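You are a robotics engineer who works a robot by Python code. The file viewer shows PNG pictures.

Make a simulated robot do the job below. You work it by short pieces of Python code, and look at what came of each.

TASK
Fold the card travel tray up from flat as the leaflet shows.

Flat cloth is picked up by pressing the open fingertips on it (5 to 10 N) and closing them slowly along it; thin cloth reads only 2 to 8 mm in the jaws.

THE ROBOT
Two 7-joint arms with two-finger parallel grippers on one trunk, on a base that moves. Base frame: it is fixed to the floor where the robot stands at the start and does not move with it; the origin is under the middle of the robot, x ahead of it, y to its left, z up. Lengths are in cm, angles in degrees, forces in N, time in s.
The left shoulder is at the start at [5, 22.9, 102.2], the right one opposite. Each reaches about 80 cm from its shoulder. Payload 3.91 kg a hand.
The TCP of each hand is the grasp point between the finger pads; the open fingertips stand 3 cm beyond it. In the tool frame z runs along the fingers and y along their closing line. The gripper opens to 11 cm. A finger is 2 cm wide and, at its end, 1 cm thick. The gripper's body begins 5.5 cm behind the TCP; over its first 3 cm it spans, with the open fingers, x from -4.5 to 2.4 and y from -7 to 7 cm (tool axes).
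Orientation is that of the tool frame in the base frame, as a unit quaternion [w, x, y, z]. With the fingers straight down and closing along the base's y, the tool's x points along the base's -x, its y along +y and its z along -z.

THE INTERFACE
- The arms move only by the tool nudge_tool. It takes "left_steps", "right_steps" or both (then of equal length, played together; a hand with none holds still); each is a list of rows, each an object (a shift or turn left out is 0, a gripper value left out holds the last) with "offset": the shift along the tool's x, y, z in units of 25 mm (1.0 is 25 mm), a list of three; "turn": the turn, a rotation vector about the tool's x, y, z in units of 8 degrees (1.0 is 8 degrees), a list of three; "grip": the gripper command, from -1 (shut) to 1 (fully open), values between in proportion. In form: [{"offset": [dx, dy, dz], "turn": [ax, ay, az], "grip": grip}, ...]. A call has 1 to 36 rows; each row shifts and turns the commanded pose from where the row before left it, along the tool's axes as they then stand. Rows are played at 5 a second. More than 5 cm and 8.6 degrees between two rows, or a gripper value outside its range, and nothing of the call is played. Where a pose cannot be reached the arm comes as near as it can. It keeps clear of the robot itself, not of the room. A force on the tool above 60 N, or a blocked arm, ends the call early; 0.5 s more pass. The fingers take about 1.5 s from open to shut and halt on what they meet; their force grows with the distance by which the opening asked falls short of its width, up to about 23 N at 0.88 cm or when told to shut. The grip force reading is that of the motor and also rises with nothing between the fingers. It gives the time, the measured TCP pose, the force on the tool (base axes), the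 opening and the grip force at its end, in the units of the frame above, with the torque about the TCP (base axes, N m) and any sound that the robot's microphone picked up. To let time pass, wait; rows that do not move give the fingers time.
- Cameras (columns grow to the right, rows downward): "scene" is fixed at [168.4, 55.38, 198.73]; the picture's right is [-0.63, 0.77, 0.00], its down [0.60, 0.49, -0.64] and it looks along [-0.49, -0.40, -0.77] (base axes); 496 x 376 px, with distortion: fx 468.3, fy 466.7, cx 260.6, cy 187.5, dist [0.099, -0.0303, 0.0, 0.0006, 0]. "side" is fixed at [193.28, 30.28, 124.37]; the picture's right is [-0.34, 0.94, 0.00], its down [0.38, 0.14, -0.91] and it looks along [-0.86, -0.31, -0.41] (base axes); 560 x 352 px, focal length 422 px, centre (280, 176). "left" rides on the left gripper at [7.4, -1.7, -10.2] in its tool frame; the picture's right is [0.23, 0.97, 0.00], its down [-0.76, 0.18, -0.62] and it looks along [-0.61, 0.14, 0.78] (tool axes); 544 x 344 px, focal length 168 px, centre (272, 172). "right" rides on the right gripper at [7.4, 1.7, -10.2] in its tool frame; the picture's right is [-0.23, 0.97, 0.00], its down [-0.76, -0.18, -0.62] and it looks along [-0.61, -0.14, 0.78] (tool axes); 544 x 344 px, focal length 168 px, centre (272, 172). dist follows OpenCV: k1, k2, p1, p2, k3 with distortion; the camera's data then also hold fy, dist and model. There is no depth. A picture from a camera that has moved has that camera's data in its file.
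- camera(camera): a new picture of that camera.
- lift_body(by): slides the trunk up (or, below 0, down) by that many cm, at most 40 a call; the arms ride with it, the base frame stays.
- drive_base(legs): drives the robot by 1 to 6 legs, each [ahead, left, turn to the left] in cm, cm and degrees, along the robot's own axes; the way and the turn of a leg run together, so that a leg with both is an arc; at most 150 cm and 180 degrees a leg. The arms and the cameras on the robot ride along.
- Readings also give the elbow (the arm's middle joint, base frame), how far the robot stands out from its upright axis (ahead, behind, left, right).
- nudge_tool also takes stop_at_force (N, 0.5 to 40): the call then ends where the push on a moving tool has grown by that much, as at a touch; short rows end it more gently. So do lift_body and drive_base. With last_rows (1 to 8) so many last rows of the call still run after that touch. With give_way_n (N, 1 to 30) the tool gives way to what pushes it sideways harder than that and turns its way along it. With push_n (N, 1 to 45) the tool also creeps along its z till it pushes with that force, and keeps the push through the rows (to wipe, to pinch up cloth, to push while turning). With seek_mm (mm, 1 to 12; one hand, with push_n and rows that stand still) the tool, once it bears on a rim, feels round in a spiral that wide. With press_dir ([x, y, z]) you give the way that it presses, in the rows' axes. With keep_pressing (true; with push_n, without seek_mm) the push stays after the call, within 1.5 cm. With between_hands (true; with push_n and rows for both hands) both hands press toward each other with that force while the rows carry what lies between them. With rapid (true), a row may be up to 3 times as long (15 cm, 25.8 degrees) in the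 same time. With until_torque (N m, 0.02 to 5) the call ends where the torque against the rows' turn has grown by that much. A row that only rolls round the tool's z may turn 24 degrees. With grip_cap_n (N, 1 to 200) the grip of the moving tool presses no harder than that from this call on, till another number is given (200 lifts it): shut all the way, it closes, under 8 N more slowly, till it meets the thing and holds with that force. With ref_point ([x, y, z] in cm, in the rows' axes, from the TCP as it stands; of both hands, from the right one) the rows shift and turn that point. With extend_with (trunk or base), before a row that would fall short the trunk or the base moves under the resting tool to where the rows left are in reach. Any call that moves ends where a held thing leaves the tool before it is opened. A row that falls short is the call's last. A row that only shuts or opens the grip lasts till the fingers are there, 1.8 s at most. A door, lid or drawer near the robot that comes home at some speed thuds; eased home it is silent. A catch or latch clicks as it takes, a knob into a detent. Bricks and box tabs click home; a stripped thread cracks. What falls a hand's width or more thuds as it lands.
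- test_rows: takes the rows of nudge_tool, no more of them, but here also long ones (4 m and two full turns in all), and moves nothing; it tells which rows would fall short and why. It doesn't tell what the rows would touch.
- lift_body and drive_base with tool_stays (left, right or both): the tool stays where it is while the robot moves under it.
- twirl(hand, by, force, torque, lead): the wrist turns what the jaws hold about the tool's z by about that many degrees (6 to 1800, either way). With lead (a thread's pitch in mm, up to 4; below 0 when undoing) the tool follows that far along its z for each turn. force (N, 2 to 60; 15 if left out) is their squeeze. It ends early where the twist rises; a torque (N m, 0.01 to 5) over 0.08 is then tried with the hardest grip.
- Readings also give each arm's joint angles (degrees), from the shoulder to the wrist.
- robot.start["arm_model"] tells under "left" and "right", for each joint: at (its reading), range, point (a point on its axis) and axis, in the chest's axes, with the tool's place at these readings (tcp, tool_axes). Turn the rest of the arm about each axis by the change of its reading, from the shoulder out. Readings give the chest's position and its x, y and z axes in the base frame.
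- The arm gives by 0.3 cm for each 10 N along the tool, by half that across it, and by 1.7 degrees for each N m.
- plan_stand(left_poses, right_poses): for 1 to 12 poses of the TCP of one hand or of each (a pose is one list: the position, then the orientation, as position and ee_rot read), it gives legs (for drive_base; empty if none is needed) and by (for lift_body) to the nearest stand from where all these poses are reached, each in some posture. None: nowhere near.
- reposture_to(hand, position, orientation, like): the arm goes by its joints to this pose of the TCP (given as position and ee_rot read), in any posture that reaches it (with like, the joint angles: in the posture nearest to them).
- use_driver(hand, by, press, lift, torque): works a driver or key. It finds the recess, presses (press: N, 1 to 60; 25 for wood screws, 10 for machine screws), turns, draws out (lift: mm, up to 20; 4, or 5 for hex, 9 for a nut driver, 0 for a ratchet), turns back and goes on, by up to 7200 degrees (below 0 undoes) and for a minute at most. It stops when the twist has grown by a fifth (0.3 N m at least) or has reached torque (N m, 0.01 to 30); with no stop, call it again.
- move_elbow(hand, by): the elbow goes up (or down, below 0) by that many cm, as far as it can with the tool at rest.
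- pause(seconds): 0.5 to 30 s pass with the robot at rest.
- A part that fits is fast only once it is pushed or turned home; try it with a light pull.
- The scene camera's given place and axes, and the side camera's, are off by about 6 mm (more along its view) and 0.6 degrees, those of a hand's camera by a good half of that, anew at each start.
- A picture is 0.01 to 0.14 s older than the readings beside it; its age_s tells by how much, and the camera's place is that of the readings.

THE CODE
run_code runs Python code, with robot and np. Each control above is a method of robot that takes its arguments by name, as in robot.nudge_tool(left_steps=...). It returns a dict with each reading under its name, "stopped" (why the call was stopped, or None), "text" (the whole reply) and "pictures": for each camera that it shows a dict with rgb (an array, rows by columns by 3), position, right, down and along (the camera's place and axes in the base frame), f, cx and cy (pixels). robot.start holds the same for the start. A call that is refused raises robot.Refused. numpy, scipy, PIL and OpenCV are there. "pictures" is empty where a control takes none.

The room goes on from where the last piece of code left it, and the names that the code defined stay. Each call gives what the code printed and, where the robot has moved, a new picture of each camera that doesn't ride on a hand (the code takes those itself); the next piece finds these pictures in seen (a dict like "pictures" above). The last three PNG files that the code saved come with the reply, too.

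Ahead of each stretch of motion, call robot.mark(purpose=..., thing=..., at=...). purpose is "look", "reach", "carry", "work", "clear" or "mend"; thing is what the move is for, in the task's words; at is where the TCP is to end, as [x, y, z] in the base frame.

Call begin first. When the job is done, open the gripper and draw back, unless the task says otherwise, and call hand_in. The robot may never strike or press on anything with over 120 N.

Request:
begin()

```text
The code runs in /workdir/runs/start0.
clock: 0.0
left_position: [52.94, 19.68, 108.64]
left_ee_rot: [0.002, 0.0, 1.0, -0.001]
left_ft_force: [0.8, 0.2, 0.2]
left_ft_torque: [0.03, -0.02, 0.02]
left_opening: 11.01
left_grasp_force: 0.0
left_joint angles: [115.4, 26.8, -85.1, 61.7, -76.7, 114.7, -141.1]
left_elbow: [30.46, 34.98, 114.67]
right_position: [50.51, -18.65, 109.7]
right_ee_rot: [0.0, 0.0, 1.0, 0.0]
right_ft_force: [-0.1, 0.3, 0.1]
right_ft_torque: [-0.02, -0.01, 0.02]
right_opening: 11.0
right_grasp_force: 0.2
right_joint angles: [117.7, 28.5, -85.4, 67.8, -72.9, 115.2, -136.0]
right_elbow: [29.8, -35.9, 115.69]
trunk travel left (down, up): [-24.2, 26.1]
robot x, y, heading: [0.47, -0.02, 0.1]
stands out: [57.8, 29.5, 41.5, 42.4]
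chest position: [-0.0, -0.11, 102.22]
chest axes: [[1.0, 0.0, 0.0], [0.0, 1.0, 0.0], [0.0, 0.0, 1.0]]
at 0 s; pictures: scene, side
```

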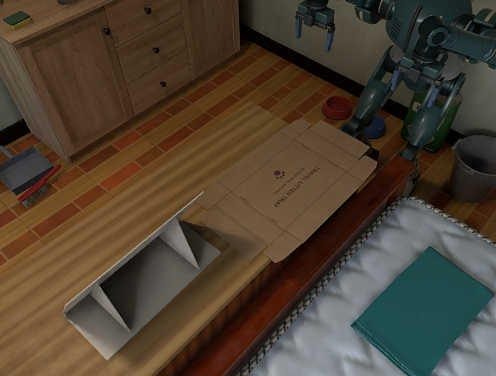

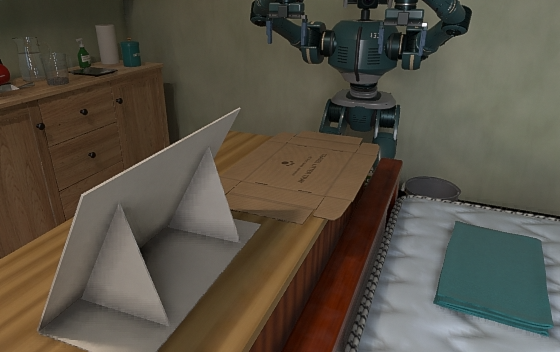

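```python
from PIL import Image
import cv2, json
print(robot.start.keys())
def save(p,name,s=2):
    im=Image.fromarray(p['rgb']); im=im.resize((im.width*s,im.height*s),Image.LANCZOS); im.save(name)
P={}
for c in ['left','right','scene','side']:
    r=robot.camera(camera=c)
    P[c]=r['pictures'][c]
    print(c,{k:v for k,v in P[c].items() if k!='rgb'})
save(P['left'],'l.png',3);save(P['right'],'r.png',3);save(P['scene'],'s.png',3)
print(robot.start['arm_model'])
```

```text
dict_keys(['stopped', 'text', 'clock', 'left_position', 'left_ee_rot', 'left_ft_force', 'left_ft_torque', 'left_opening', 'left_grasp_force', 'left_joint angles', 'left_elbow', 'right_position', 'right_ee_rot', 'right_ft_force', 'right_ft_torque', 'right_opening', 'right_grasp_force', 'right_joint angles', 'right_elbow', 'trunk travel left (down, up)', 'robot x, y, heading', 'stands out', 'chest position', 'chest axes', 'pictures', 'arm_model'])
left {'position': array([ 45.67,  18.01, 118.75]), 'right': array([-2.288e-01,  9.735e-01,  8.000e-04]), 'down': array([0.7592, 0.1779, 0.6261]), 'along': array([ 0.6093,  0.1437, -0.7797]), 'f': 167.5, 'cx': 272.0, 'cy': 172.0, 'age_s': 0.093}
right {'position': array([ 43.02, -16.93, 119.91]), 'right': array([ 0.2266,  0.974 , -0.0014]), 'down': array([ 0.7628, -0.1766,  0.6222]), 'along': array([ 0.6057, -0.142 , -0.7829]), 'f': 167.5, 'cx': 272.0, 'cy': 172.0, 'age_s': 0.081}
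scene {'position': array([168.4 ,  55.38, 198.73]), 'right': array([-0.6324,  0.7747,  0.    ]), 'down': array([ 0.5977,  0.4879, -0.6361]), 'along': array([-0.4928, -0.4023, -0.7716]), 'f': 468.3, 'cx': 260.6, 'cy': 187.5, 'fy': 466.7, 'dist': array([ 0.099 , -0.0303,  0.    ,  0.0006,  0.    ]), 'model': 'radial', 'age_s': 0.095}
side {'position': array([193.28,  30.28, 124.37]), 'right': array([-0.3434,  0.9392,  0.    ]), 'down': array([ 0.383 ,  0.14  , -0.9131]), 'along': array([-0.8576, -0.3135, -0.4078]), 'f': 421.9, 'cx': 280.0, 'cy': 176.0, 'age_s': 0.092}
{'left': {'at': [115.45, 26.81, -85.15, 61.72, -76.71, 114.71, -141.13], 'range': [[-66.0, 170.0], [-23.0, 147.0], [-147.0, 147.0], [2.0, 144.0], [-164.0, 164.0], [-115.0, 115.0], [-172.0, 172.0]], 'point': [[5.0, 16.46, 0.0], [5.0, 22.9, 0.0], [12.49, 27.09, 3.57], [30.72, 35.1, 12.43], [38.58, 31.27, 16.87], [53.01, 19.65, 25.42], [53.01, 19.66, 19.92]], 'axis': [[0.0, -1.0, 0.0], [-0.4297, 0.0, 0.903], [-0.8059, -0.451, -0.3835], [0.4626, -0.0755, -0.8833], [-0.7071, 0.5696, -0.419], [0.6268, 0.7792, 0.0015], [-0.0018, -0.0005, 1.0]], 'slides': [False, False, False, False, False, False, False], 'tcp': [53.04, 19.66, 6.42], 'tool_axes': [[-1.0, -0.0011, -0.0018], [-0.0011, 1.0, 0.0005], [0.0018, 0.0005, -1.0]]}, 'right': {'at': [117.66, 28.53, -85.39, 67.77, -72.88, 115.16, -135.96], 'range': [[-66.0, 170.0], [-23.0, 147.0], [-147.0, 147.0], [2.0, 144.0], [-164.0, 164.0], [-115.0, 115.0], [-172.0, 172.0]], 'point': [[5.0, -16.46, 0.0], [5.0, -22.9, 0.0], [12.24, -27.34, 3.79], [29.89, -35.95, 13.23], [37.28, -31.45, 17.84], [50.55, -18.6, 26.5], [50.55, -18.61, 21.0]], 'axis': [[0.0, -1.0, 0.0], [0.4642, 0.0, -0.8857], [0.7782, -0.4776, 0.4078], [-0.4967, -0.0706, 0.8651], [0.6502, 0.6299, 0.4247], [-0.6957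, 0.7184, -0.0004], [-0.0001, -0.0007, -1.0]], 'slides': [False, False, False, False, False, False, False], 'tcp': [50.55, -18.62, 7.5], 'tool_axes': [[-1.0, -0.0006, 0.0001], [-0.0006, 1.0, -0.0007], [-0.0001, -0.0007, -1.0]]}}
at 0 s; pictures: l.png, r.png, s.png
```

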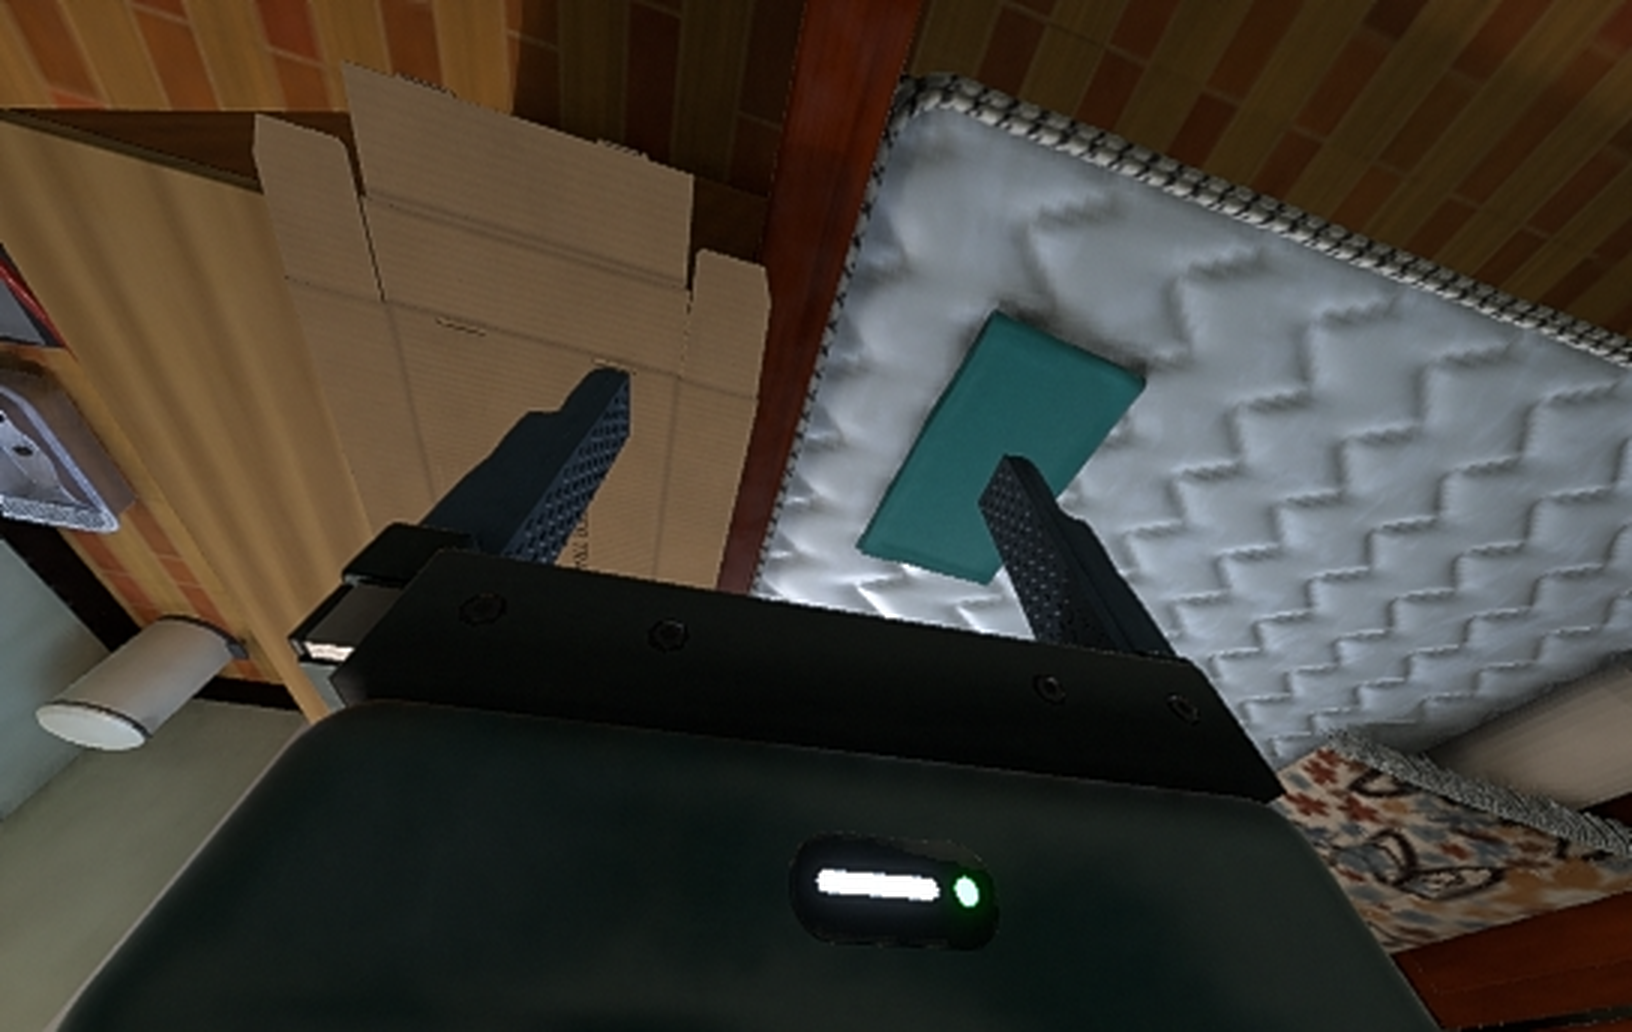

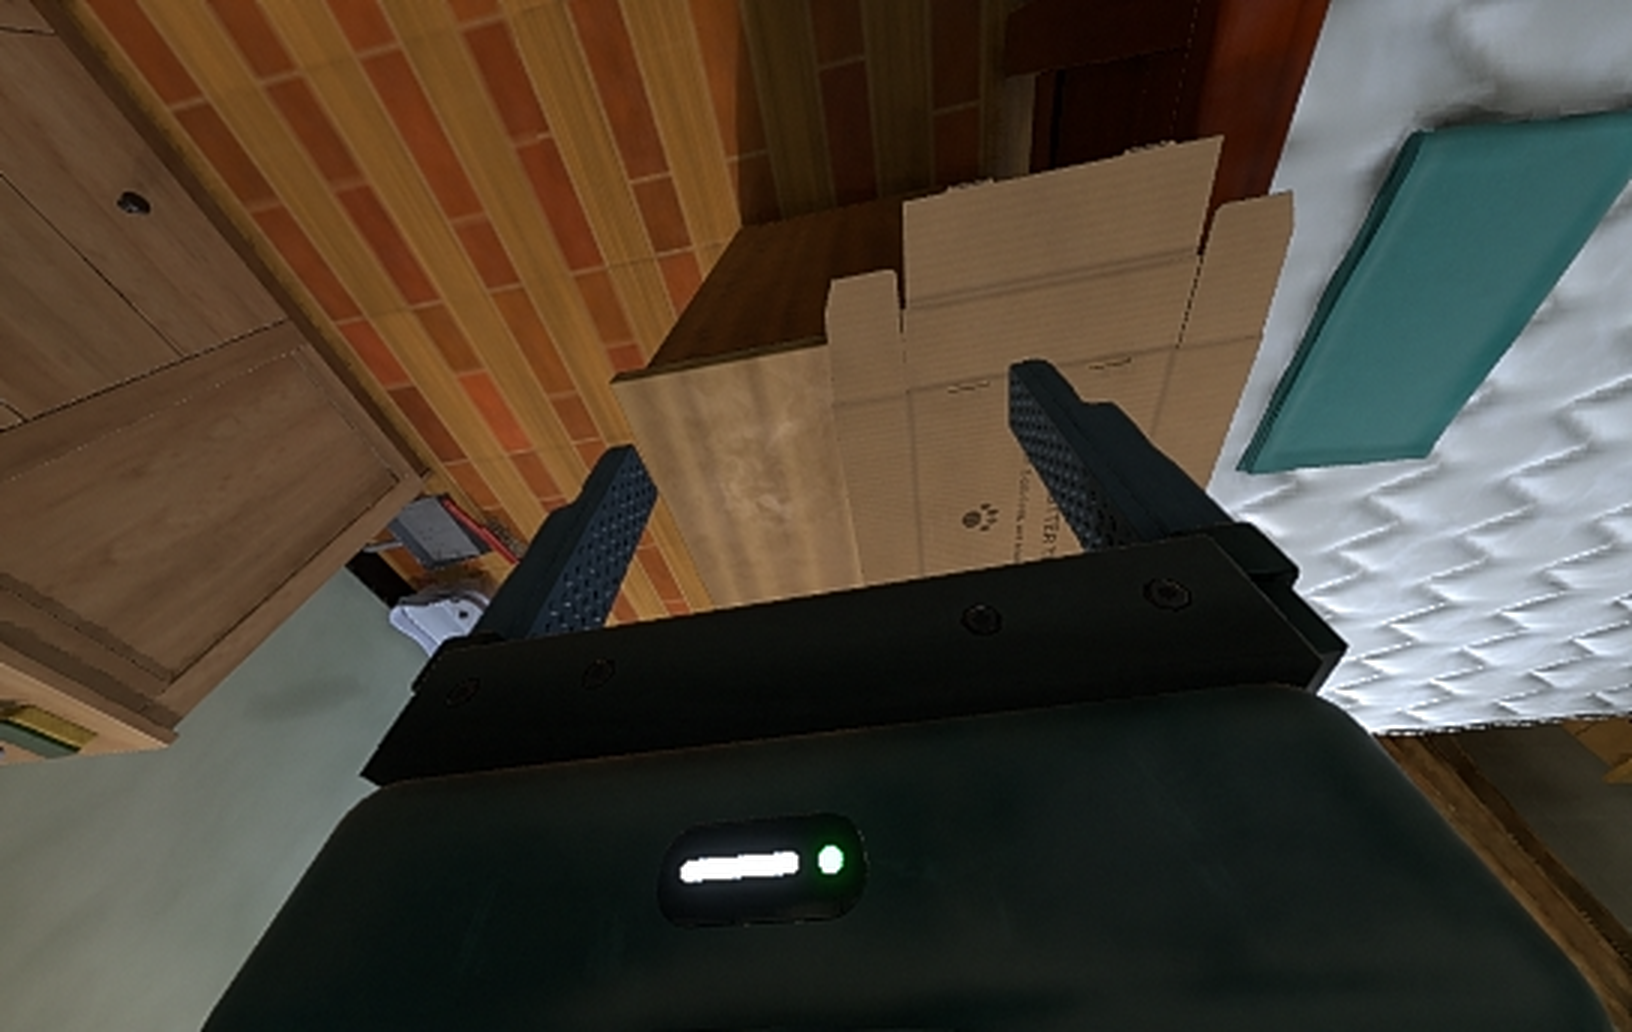

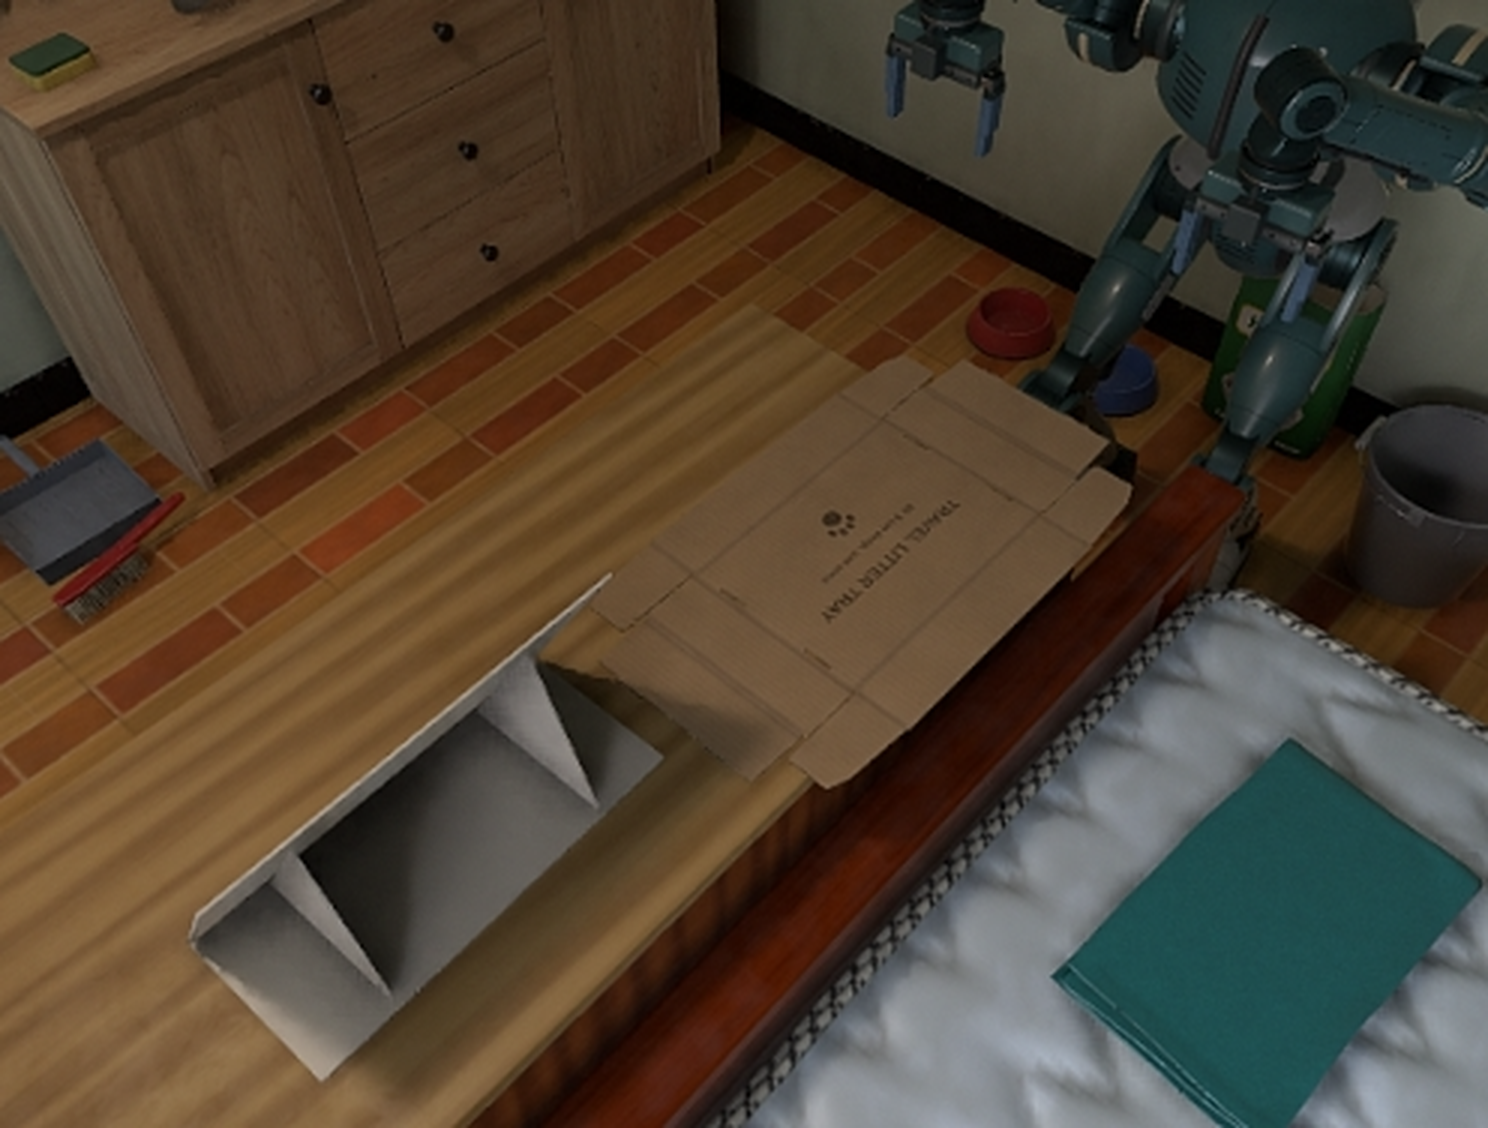

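```python
save(P['side'],'sd.png',3)
```

```text
at 0 s; pictures: sd.png
```

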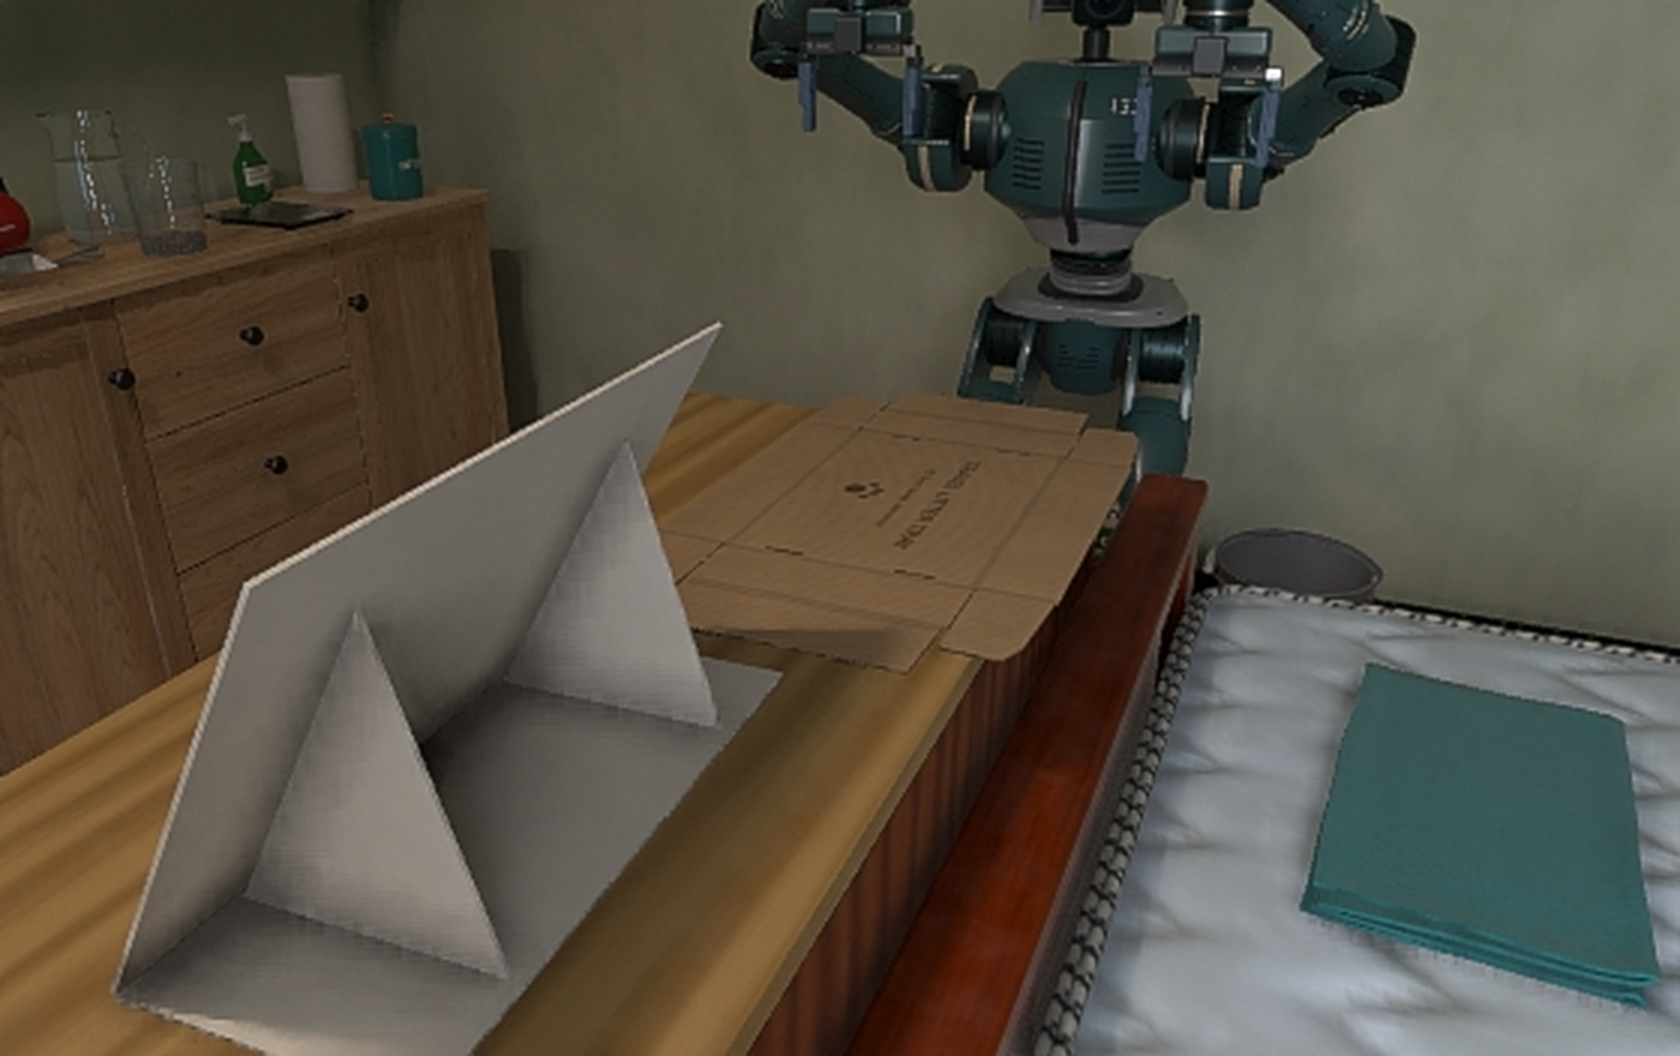

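```python
np.set_printoptions(precision=2,suppress=True,linewidth=150)
def ray(p,u,v):
    fx=p['f']; fy=p.get('fy',fx)
    if 'dist' in p:
        K=np.array([[fx,0,p['cx']],[0,fy,p['cy']],[0,0,1.]])
        x,y=cv2.undistortPoints(np.array([[[u,v]]],float),K,np.array(p['dist'],float))[0,0]
    else: x=(u-p['cx'])/fx; y=(v-p['cy'])/fy
    d=np.array(p['along'])+x*np.array(p['right'])+y*np.array(p['down'])
    return np.array(p['position'],float),d/np.linalg.norm(d)
def proj(p,X):
    X=np.array(X,float); d=X-np.array(p['position'])
    z=d@np.array(p['along']); x=d@np.array(p['right'])/z; y=d@np.array(p['down'])/z
    if 'dist' in p:
        k1,k2,p1,p2,k3=p['dist']; r2=x*x+y*y; s=1+k1*r2+k2*r2*r2+k3*r2**3
        x,y=x*s+2*p1*x*y+p2*(r2+2*x*x), y*s+p1*(r2+2*y*y)+2*p2*x*y
    return np.stack([p['cx']+p['f']*x,p['cy']+p.get('fy',p['f'])*y],-1)
def tri(obs,s=3,PP=None):
    PP=PP or P
    A=np.zeros((3,3));b=np.zeros(3);R=[]
    for c,(u,v) in obs.items():
        o,d=ray(PP[c],u/s,v/s);M=np.eye(3)-np.outer(d,d);A+=M;b+=M@o;R.append((o,M))
    X=np.linalg.solve(A,b)
    return X,[round(float(np.linalg.norm(M@(X-o))),2) for o,M in R]
def onz(p,u,v,z,s=3):
    o,d=ray(p,u/s,v/s);return o+d*(z-o[2])/d[2]
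print(tri(dict(scene=(880,420),side=(860,429),left=(384,301),right=(906,390))))
print(tri(dict(scene=(1040,513),side=(1068,459),left=(678,377),right=(1175,348))))
print(tri(dict(scene=(693,575),side=(724,543))))
print(tri(dict(scene=(851,693),side=(974,590))))
print('flap',tri(dict(scene=(966,361),side=(909,393),left=(344,63),right=(904,203))))
print('flap',tri(dict(scene=(1109,442),side=(1087,415),left=(694,176),right=(1222,136))))
print('table corner',tri(dict(scene=(752,303),right=(612,380))))
print('leaf top',tri(dict(scene=(611,574),side=(719,323))),tri(dict(scene=(196,915),side=(246,583))))
print('leaf base',tri(dict(scene=(661,757),side=(782,673))),tri(dict(scene=(191,940),side=(116,995))))
```

```text
(array([ 64.86, -13.63,  75.98]), [0.18, 0.59, 0.5, 0.59])
(array([65.89, 10.05, 76.2 ]), [0.36, 0.46, 0.46, 0.26])
(array([ 97.44, -15.83,  75.46]), [0.3, 0.3])
(array([98.98,  8.04, 75.59]), [0.09, 0.09])
flap (array([ 49.71, -12.  ,  75.92]), [0.7, 1.07, 0.52, 0.4])
flap (array([50.71,  9.98, 76.1 ]), [0.31, 0.93, 0.58, 0.39])
table corner (array([ 57.44, -40.06,  75.59]), [0.28, 0.28])
leaf top (array([117.24,  -6.08, 102.04]), [0.16, 0.16]) (array([159.37,  -6.98, 102.05]), [0.04, 0.04])
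leaf base (array([117.5 ,  -2.04,  75.7 ]), [0.02, 0.02]) (array([158.59, -22.92,  74.7 ]), [0.08, 0.08])
at 0 s; pictures: none, as the robot has not moved
```

```python
for n,uv in dict(sb1=(205,485),sb2=(712,170),brush=(185,497),brush2=(75,622),pan=(50,585),bowl=(1010,345),bowl2=(1120,400),bucket=(1410,590),bag=(1290,450),wall=(722,105),wall2=(1060,280)).items():
    print(n,onz(P['scene'],*uv,0))
for n,uv in dict(t0=(752,303),t1=(0,822),t2=(440,1128),t3=(810,785),t4=(850,358)).items():
    print(n,onz(P['scene'],*uv,75.5))
def ortho(p,z,x0,x1,y0,y1,s=15,grid=5):
    # image: up = +x, right = -y
    xs=np.arange(x1,x0,-1/s); ys=np.arange(y1,y0,-1/s)
    X,Y=np.meshgrid(xs,ys,indexing='ij')
    uv=proj(p,np.stack([X,Y,np.full_like(X,z)],-1)).astype(np.float32)-0.5
    im=cv2.remap(p['rgb'],uv[...,0],uv[...,1],cv2.INTER_CUBIC)
    im=np.clip(im.astype(float)*1.5,0,255).astype(np.uint8)
    if grid:
      for x in np.arange(np.ceil(x0/grid)*grid,x1,grid):
        r=int((x1-x)*s); cv2.putText(im,str(int(x)),(2,r),0,0.4,(255,255,0),1)
        for y in np.arange(np.ceil(y0/grid)*grid,y1,grid):
            cv2.circle(im,(int((y1-y)*s),r),1,(0,255,255),-1)
      for y in np.arange(np.ceil(y0/grid)*grid,y1,grid):
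        cv2.putText(im,str(int(y)),(int((y1-y)*s),12),0,0.4,(255,255,0),1)
    return im
a=[ortho(P[c],75.8,42,122,-32,26,s=13) for c in ['scene','side','left','right']]
Image.fromarray(np.hstack(a[:2])).save('o1.png');Image.fromarray(np.hstack(a[2:])).save('o2.png')
```

```text
sb1 [  95.7 -144.8   -0. ]
sb2 [ -41.44 -137.21    0.  ]
brush [  99.9  -145.07   -0.  ]
brush2 [ 129.43 -134.76    0.  ]
pan [ 127.38 -145.28    0.  ]
bowl [-34.49 -48.68   0.  ]
bowl2 [-34.46 -22.42   0.  ]
bucket [-23.99  41.98   0.  ]
bag [-42.68  10.06   0.  ]
wall [ -63.21 -152.83    0.  ]
wall2 [-58.84 -51.9    0.  ]
t0 [ 57.28 -40.48  75.5 ]
t1 [162.46 -46.64  75.5 ]
t2 [155.76   7.95  75.5 ]
t3 [110.39  11.67  75.5 ]
t4 [ 57.59 -23.74  75.5 ]
at 0 s; pictures: o1.png, o2.png
```

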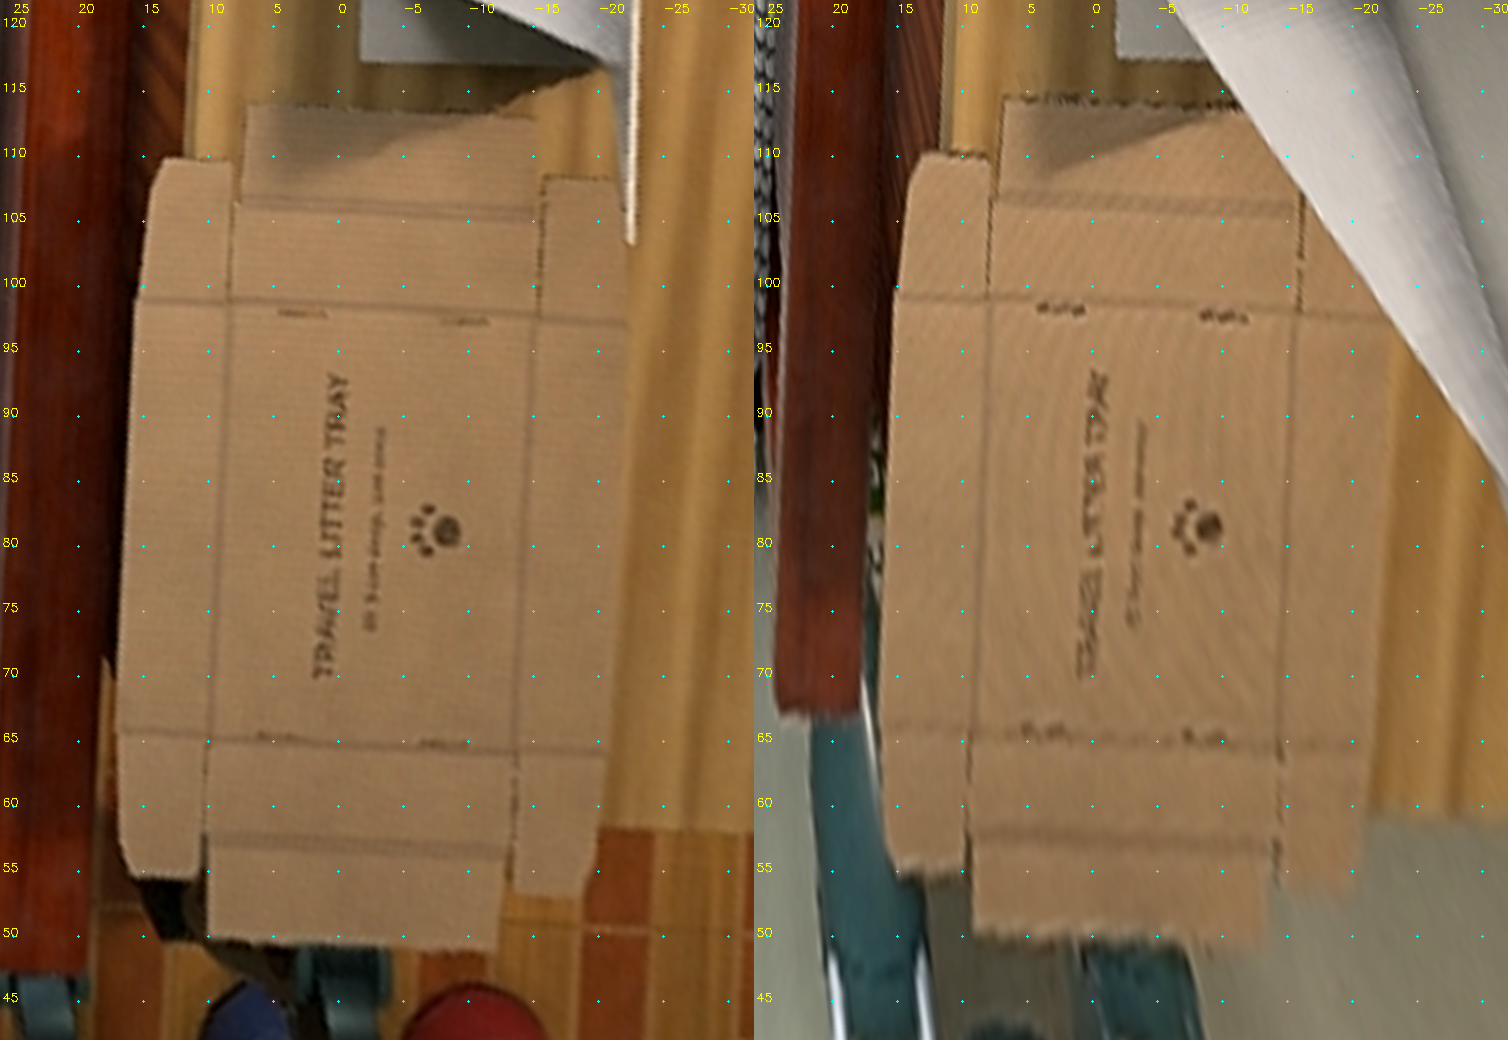

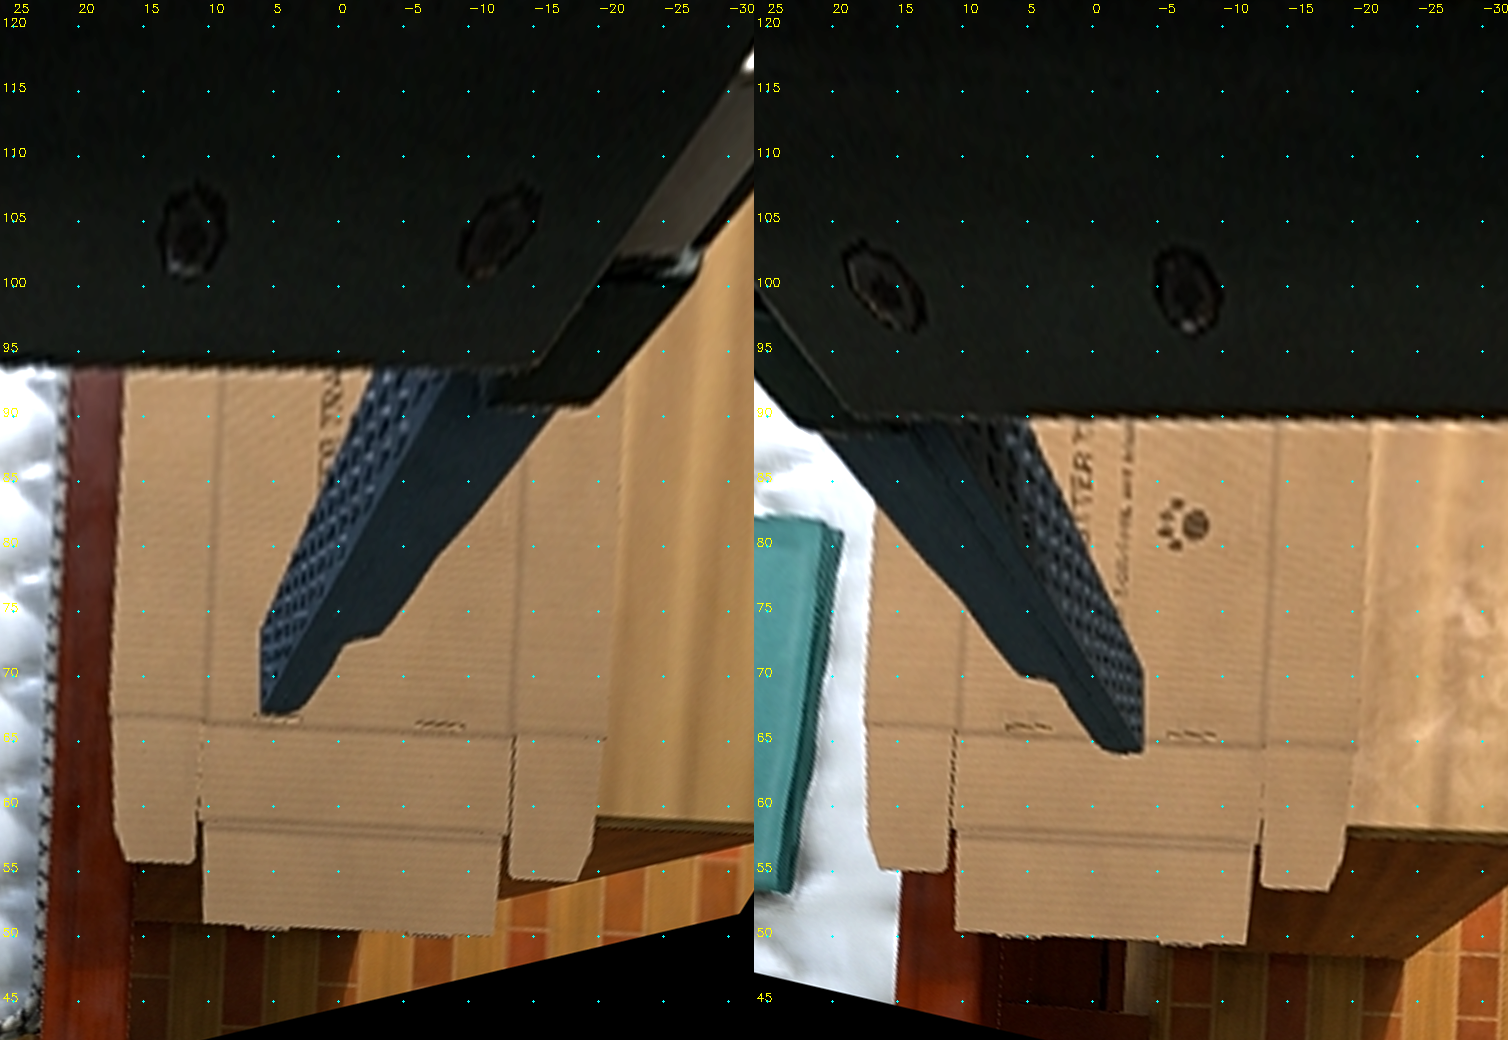

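```python
def avg(c,n=8):
    ps=[robot.camera(camera=c)['pictures'][c] for i in range(n)]
    p=dict(ps[-1]); p['rgb']=np.mean([q['rgb'].astype(float) for q in ps],0).round().astype(np.uint8); return p
def crop(p,u0,v0,u1,v1,s=6,g=1.0):
    a=p['rgb'][v0:v1,u0:u1].astype(float)/255
    a=(np.clip(a**g,0,1)*255).astype(np.uint8)
    return cv2.resize(a,None,fx=s,fy=s,interpolation=cv2.INTER_CUBIC)
for c in P: P[c]=avg(c,6)
P0=dict(P)
im=crop(P['scene'],310,60,470,230,7,0.5)
for z,col in [(0,(255,0,0)),(20,(0,255,0))]:
  for a in range(0,360,6):
    u,v=proj(P['scene'],[0.47+29.5*np.cos(np.radians(a)),29.5*np.sin(np.radians(a)),z])
    cv2.circle(im,(int((u-310)*7),int((v-60)*7)),2,col,-1)
Image.fromarray(im).save('a.png')
Image.fromarray(crop(P['side'],200,110,420,240,7,0.7)).save('b.png')
print(robot.camera(camera='side')['text'])
```

```text
taken
at 0 s; pictures: a.png, b.png
```

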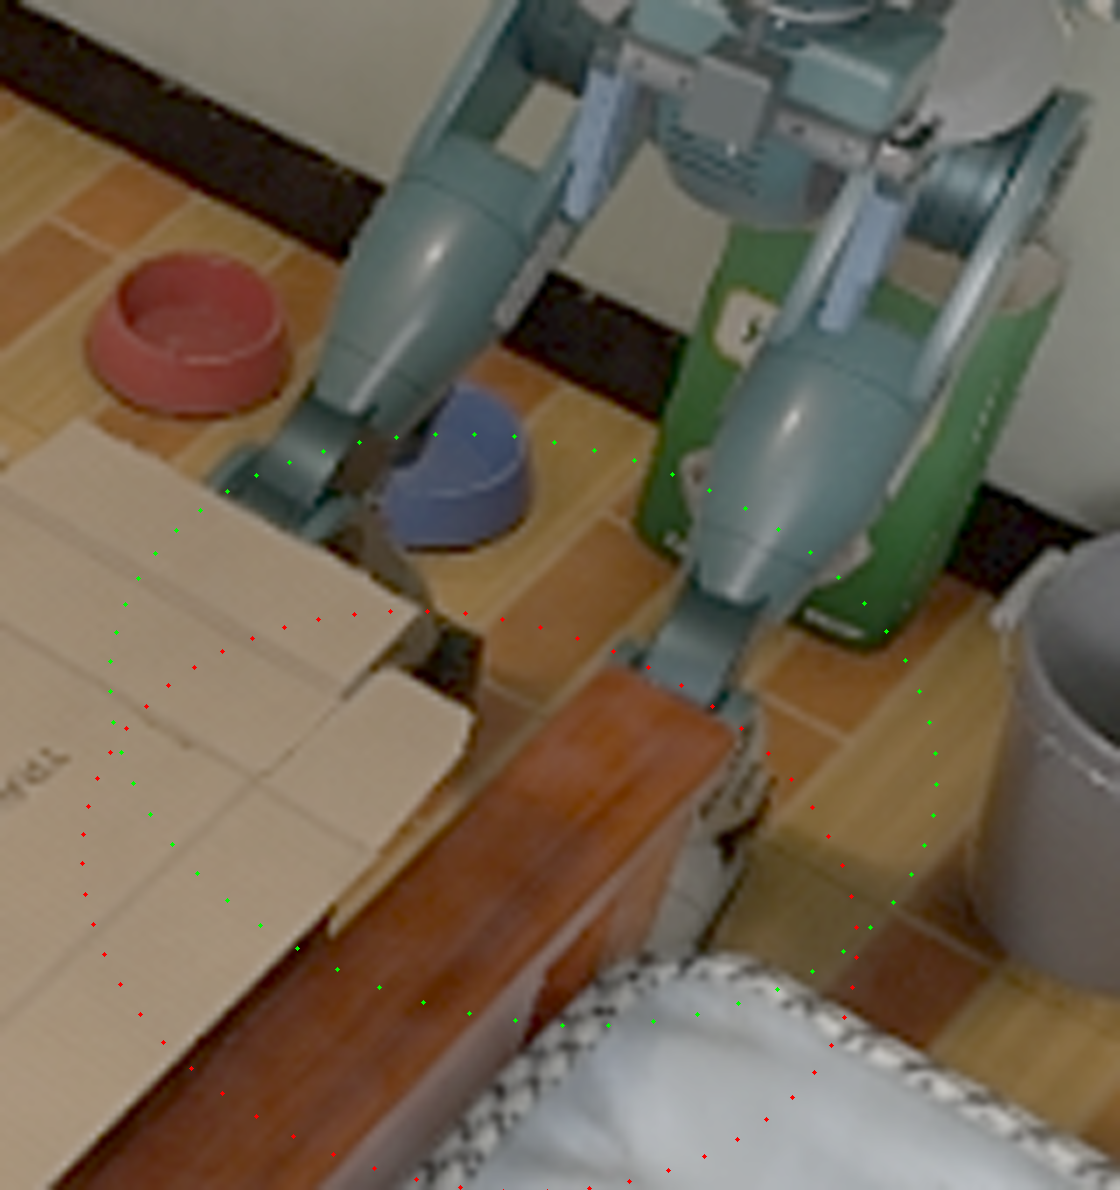

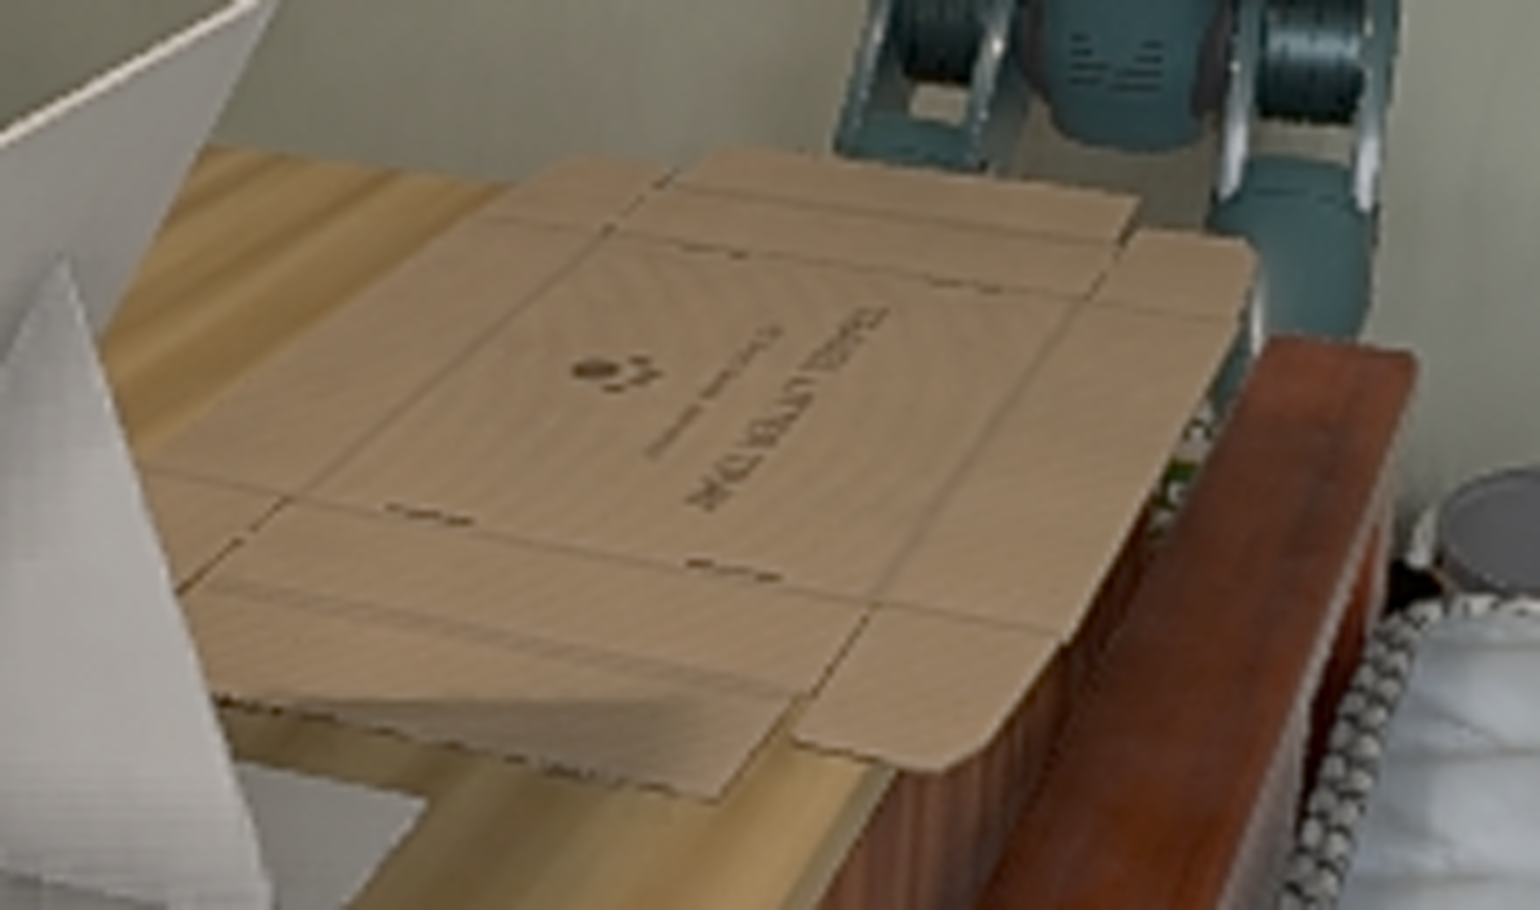

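```python
print('board',tri(dict(scene=(1190,467),side=(1143,474))),tri(dict(scene=(1246,493),side=(1207,481))))
print('bed corner',tri(dict(scene=(1235,590),side=(1215,587),left=(930,75))))
print('hipL',tri(dict(scene=(1345,252),side=(1160,350))),'hipR',tri(dict(scene=(1150,190),side=(1005,345))))
for z in [30,35,40,45]:
    print(z,'kneeR',onz(P['scene'],1050,385,z),'kneeL',onz(P['scene'],1225,465,z))
from scipy.spatial.transform import Rotation as Ro, Slerp
from scipy.optimize import least_squares
AM=robot.start['arm_model']
def fk(h,q,allp=False):
    m=AM[h]; R=np.eye(3); t=np.zeros(3); pts=[]
    for i in range(7):
        a=np.array(m['axis'][i]);a=a/np.linalg.norm(a);p=np.array(m['point'][i])
        pts.append(R@p+t)
        th=np.radians(q[i]-m['at'][i]);K=np.array([[0,-a[2],a[1]],[a[2],0,-a[0]],[-a[1],a[0],0]])
        Ri=np.eye(3)+np.sin(th)*K+(1-np.cos(th))*K@K
        t=t+R@(p-Ri@p); R=R@Ri
    T=np.array(m['tool_axes']).T
    if allp: return R@np.array(m['tcp'])+t,R@T,np.array(pts)
    return R@np.array(m['tcp'])+t,R@T
for h in ['left','right']:
    print(h,fk(h,[0,0,0,0,0,0,0],True))
print([m for m in dir(robot) if not m.startswith('_')])
```

```text
board (array([35.09, 15.23, 63.15]), [0.64, 0.64]) (array([34.84, 23.19, 63.23]), [0.5, 0.5])
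bed corner (array([40.16, 27.4 , 51.38]), [0.65, 1.8, 1.16])
hipL (array([-15.13,  11.37,  65.71]), [1.13, 1.13]) hipR (array([ -8.91, -15.45,  66.56]), [1.19, 1.19])
30 kneeR [  0.43 -21.92  30.  ] kneeL [-1.19 10.39 30.  ]
35 kneeR [  5.41 -19.63  35.  ] kneeL [ 3.84 11.72 35.  ]
40 kneeR [ 10.39 -17.34  40.  ] kneeL [ 8.86 13.06 40.  ]
45 kneeR [ 15.37 -15.05  45.  ] kneeL [13.89 14.39 45.  ]
left (array([  5.02,  22.88, -80.  ]), array([[-1., -0.,  0.],
       [-0.,  1., -0.],
       [-0., -0., -1.]]), array([[  5.  ,  16.46,   0.  ],
       [  5.  ,  22.9 ,   0.  ],
       [  5.  ,  22.9 ,  -9.3 ],
       [  7.  ,  22.89, -31.  ],
       [  5.  ,  22.89, -40.6 ],
       [  5.  ,  22.89, -61.  ],
       [  5.02,  22.89, -66.5 ]]))
right (array([  5. , -22.9, -80. ]), array([[-1.,  0., -0.],
       [ 0.,  1.,  0.],
       [ 0.,  0., -1.]]), array([[  5.  , -16.46,   0.  ],
       [  5.  , -22.9 ,   0.  ],
       [  5.  , -22.9 ,  -9.3 ],
       [  7.  , -22.91, -31.  ],
       [  5.  , -22.91, -40.6 ],
       [  5.  , -22.9 , -61.  ],
       [  5.  , -22.9 , -66.5 ]]))
['Refused', 'start']
at 0 s; pictures: none, as the robot has not moved
```

```python
S=dict(robot.start)
def upd(r,show=True):
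    for k,v in r.items():
        if k not in('pictures',): S[k]=v
    if show:
        print('stopped:',r.get('stopped'))
        skip=('chest axes','stands out','trunk travel')
        print('\n'.join(l for l in r['text'].split('\n') if not l.startswith(skip)))
    return r
def q2R(q): return Ro.from_quat([q[1],q[2],q[3],q[0]]).as_matrix()
def R2q(R):
    x,y,z,w=Ro.from_matrix(R).as_quat(); return [float(w),float(x),float(y),float(z)]
def pose(h): return np.array(S[h+'_position'],float),q2R(S[h+'_ee_rot'])
def rot(ax,deg): 
    ax=np.array(ax,float); return Ro.from_rotvec(ax/np.linalg.norm(ax)*np.radians(deg)).as_matrix()
def unit(v): v=np.array(v,float); return v/np.linalg.norm(v)
def frame(z,x=None,y=None):
    z=unit(z)
    if x is not None: x=np.array(x,float); x=unit(x-z*(x@z)); y=np.cross(z,x)
    else: y=np.array(y,float); y=unit(y-z*(y@z)); x=np.cross(y,z)
    return np.stack([x,y,z],1)
CAM={}
for h in ['left','right']:
    p,R=pose(h); c=P0[h]
    CAM[h]=dict(t=R.T@(c['position']-p),R=R.T@np.stack([c['right'],c['down'],c['along']],1))
def camat(h,p,R):
    M=R@CAM[h]['R']; return dict(position=p+R@CAM[h]['t'],right=M[:,0],down=M[:,1],along=M[:,2],f=167.5,cx=272.,cy=172.)
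print(CAM)
for x in [95,105,112,118,124]:
    Rr=frame([1,0,-0.1],x=[0,0,1])
    try:
        r=robot.plan_stand(right_poses=[[x,-35,100]+R2q(Rr)]); print(x,r['text'])
    except Exception as e: print(x,e)
```

```text
{'left': {'t': array([  7.23,  -1.69, -10.14]), 'R': array([[ 0.23, -0.76, -0.61],
       [ 0.97,  0.18,  0.15],
       [-0.  , -0.62,  0.78]])}, 'right': {'t': array([  7.49,   1.72, -10.21]), 'R': array([[-0.23, -0.76, -0.61],
       [ 0.97, -0.18, -0.14],
       [ 0.  , -0.62,  0.78]])}}
95 legs: [[22.5, -15.0, 0.0]]
by: 0.0
105 legs: [[22.5, -15.0, 0.0], [0.0, 0.0, 30.0]]
by: 0.0
112 legs: [[22.5, -22.5, 0.0], [0.0, 0.0, 60.0]]
by: 0.0
118 legs: [[30.0, -52.5, 0.0], [0.0, 0.0, 90.0]]
by: 0.0
124 legs: [[75.0, -67.5, 0.0], [0.0, 0.0, 60.0]]
by: 0.0
at 0 s; pictures: scene, side
```

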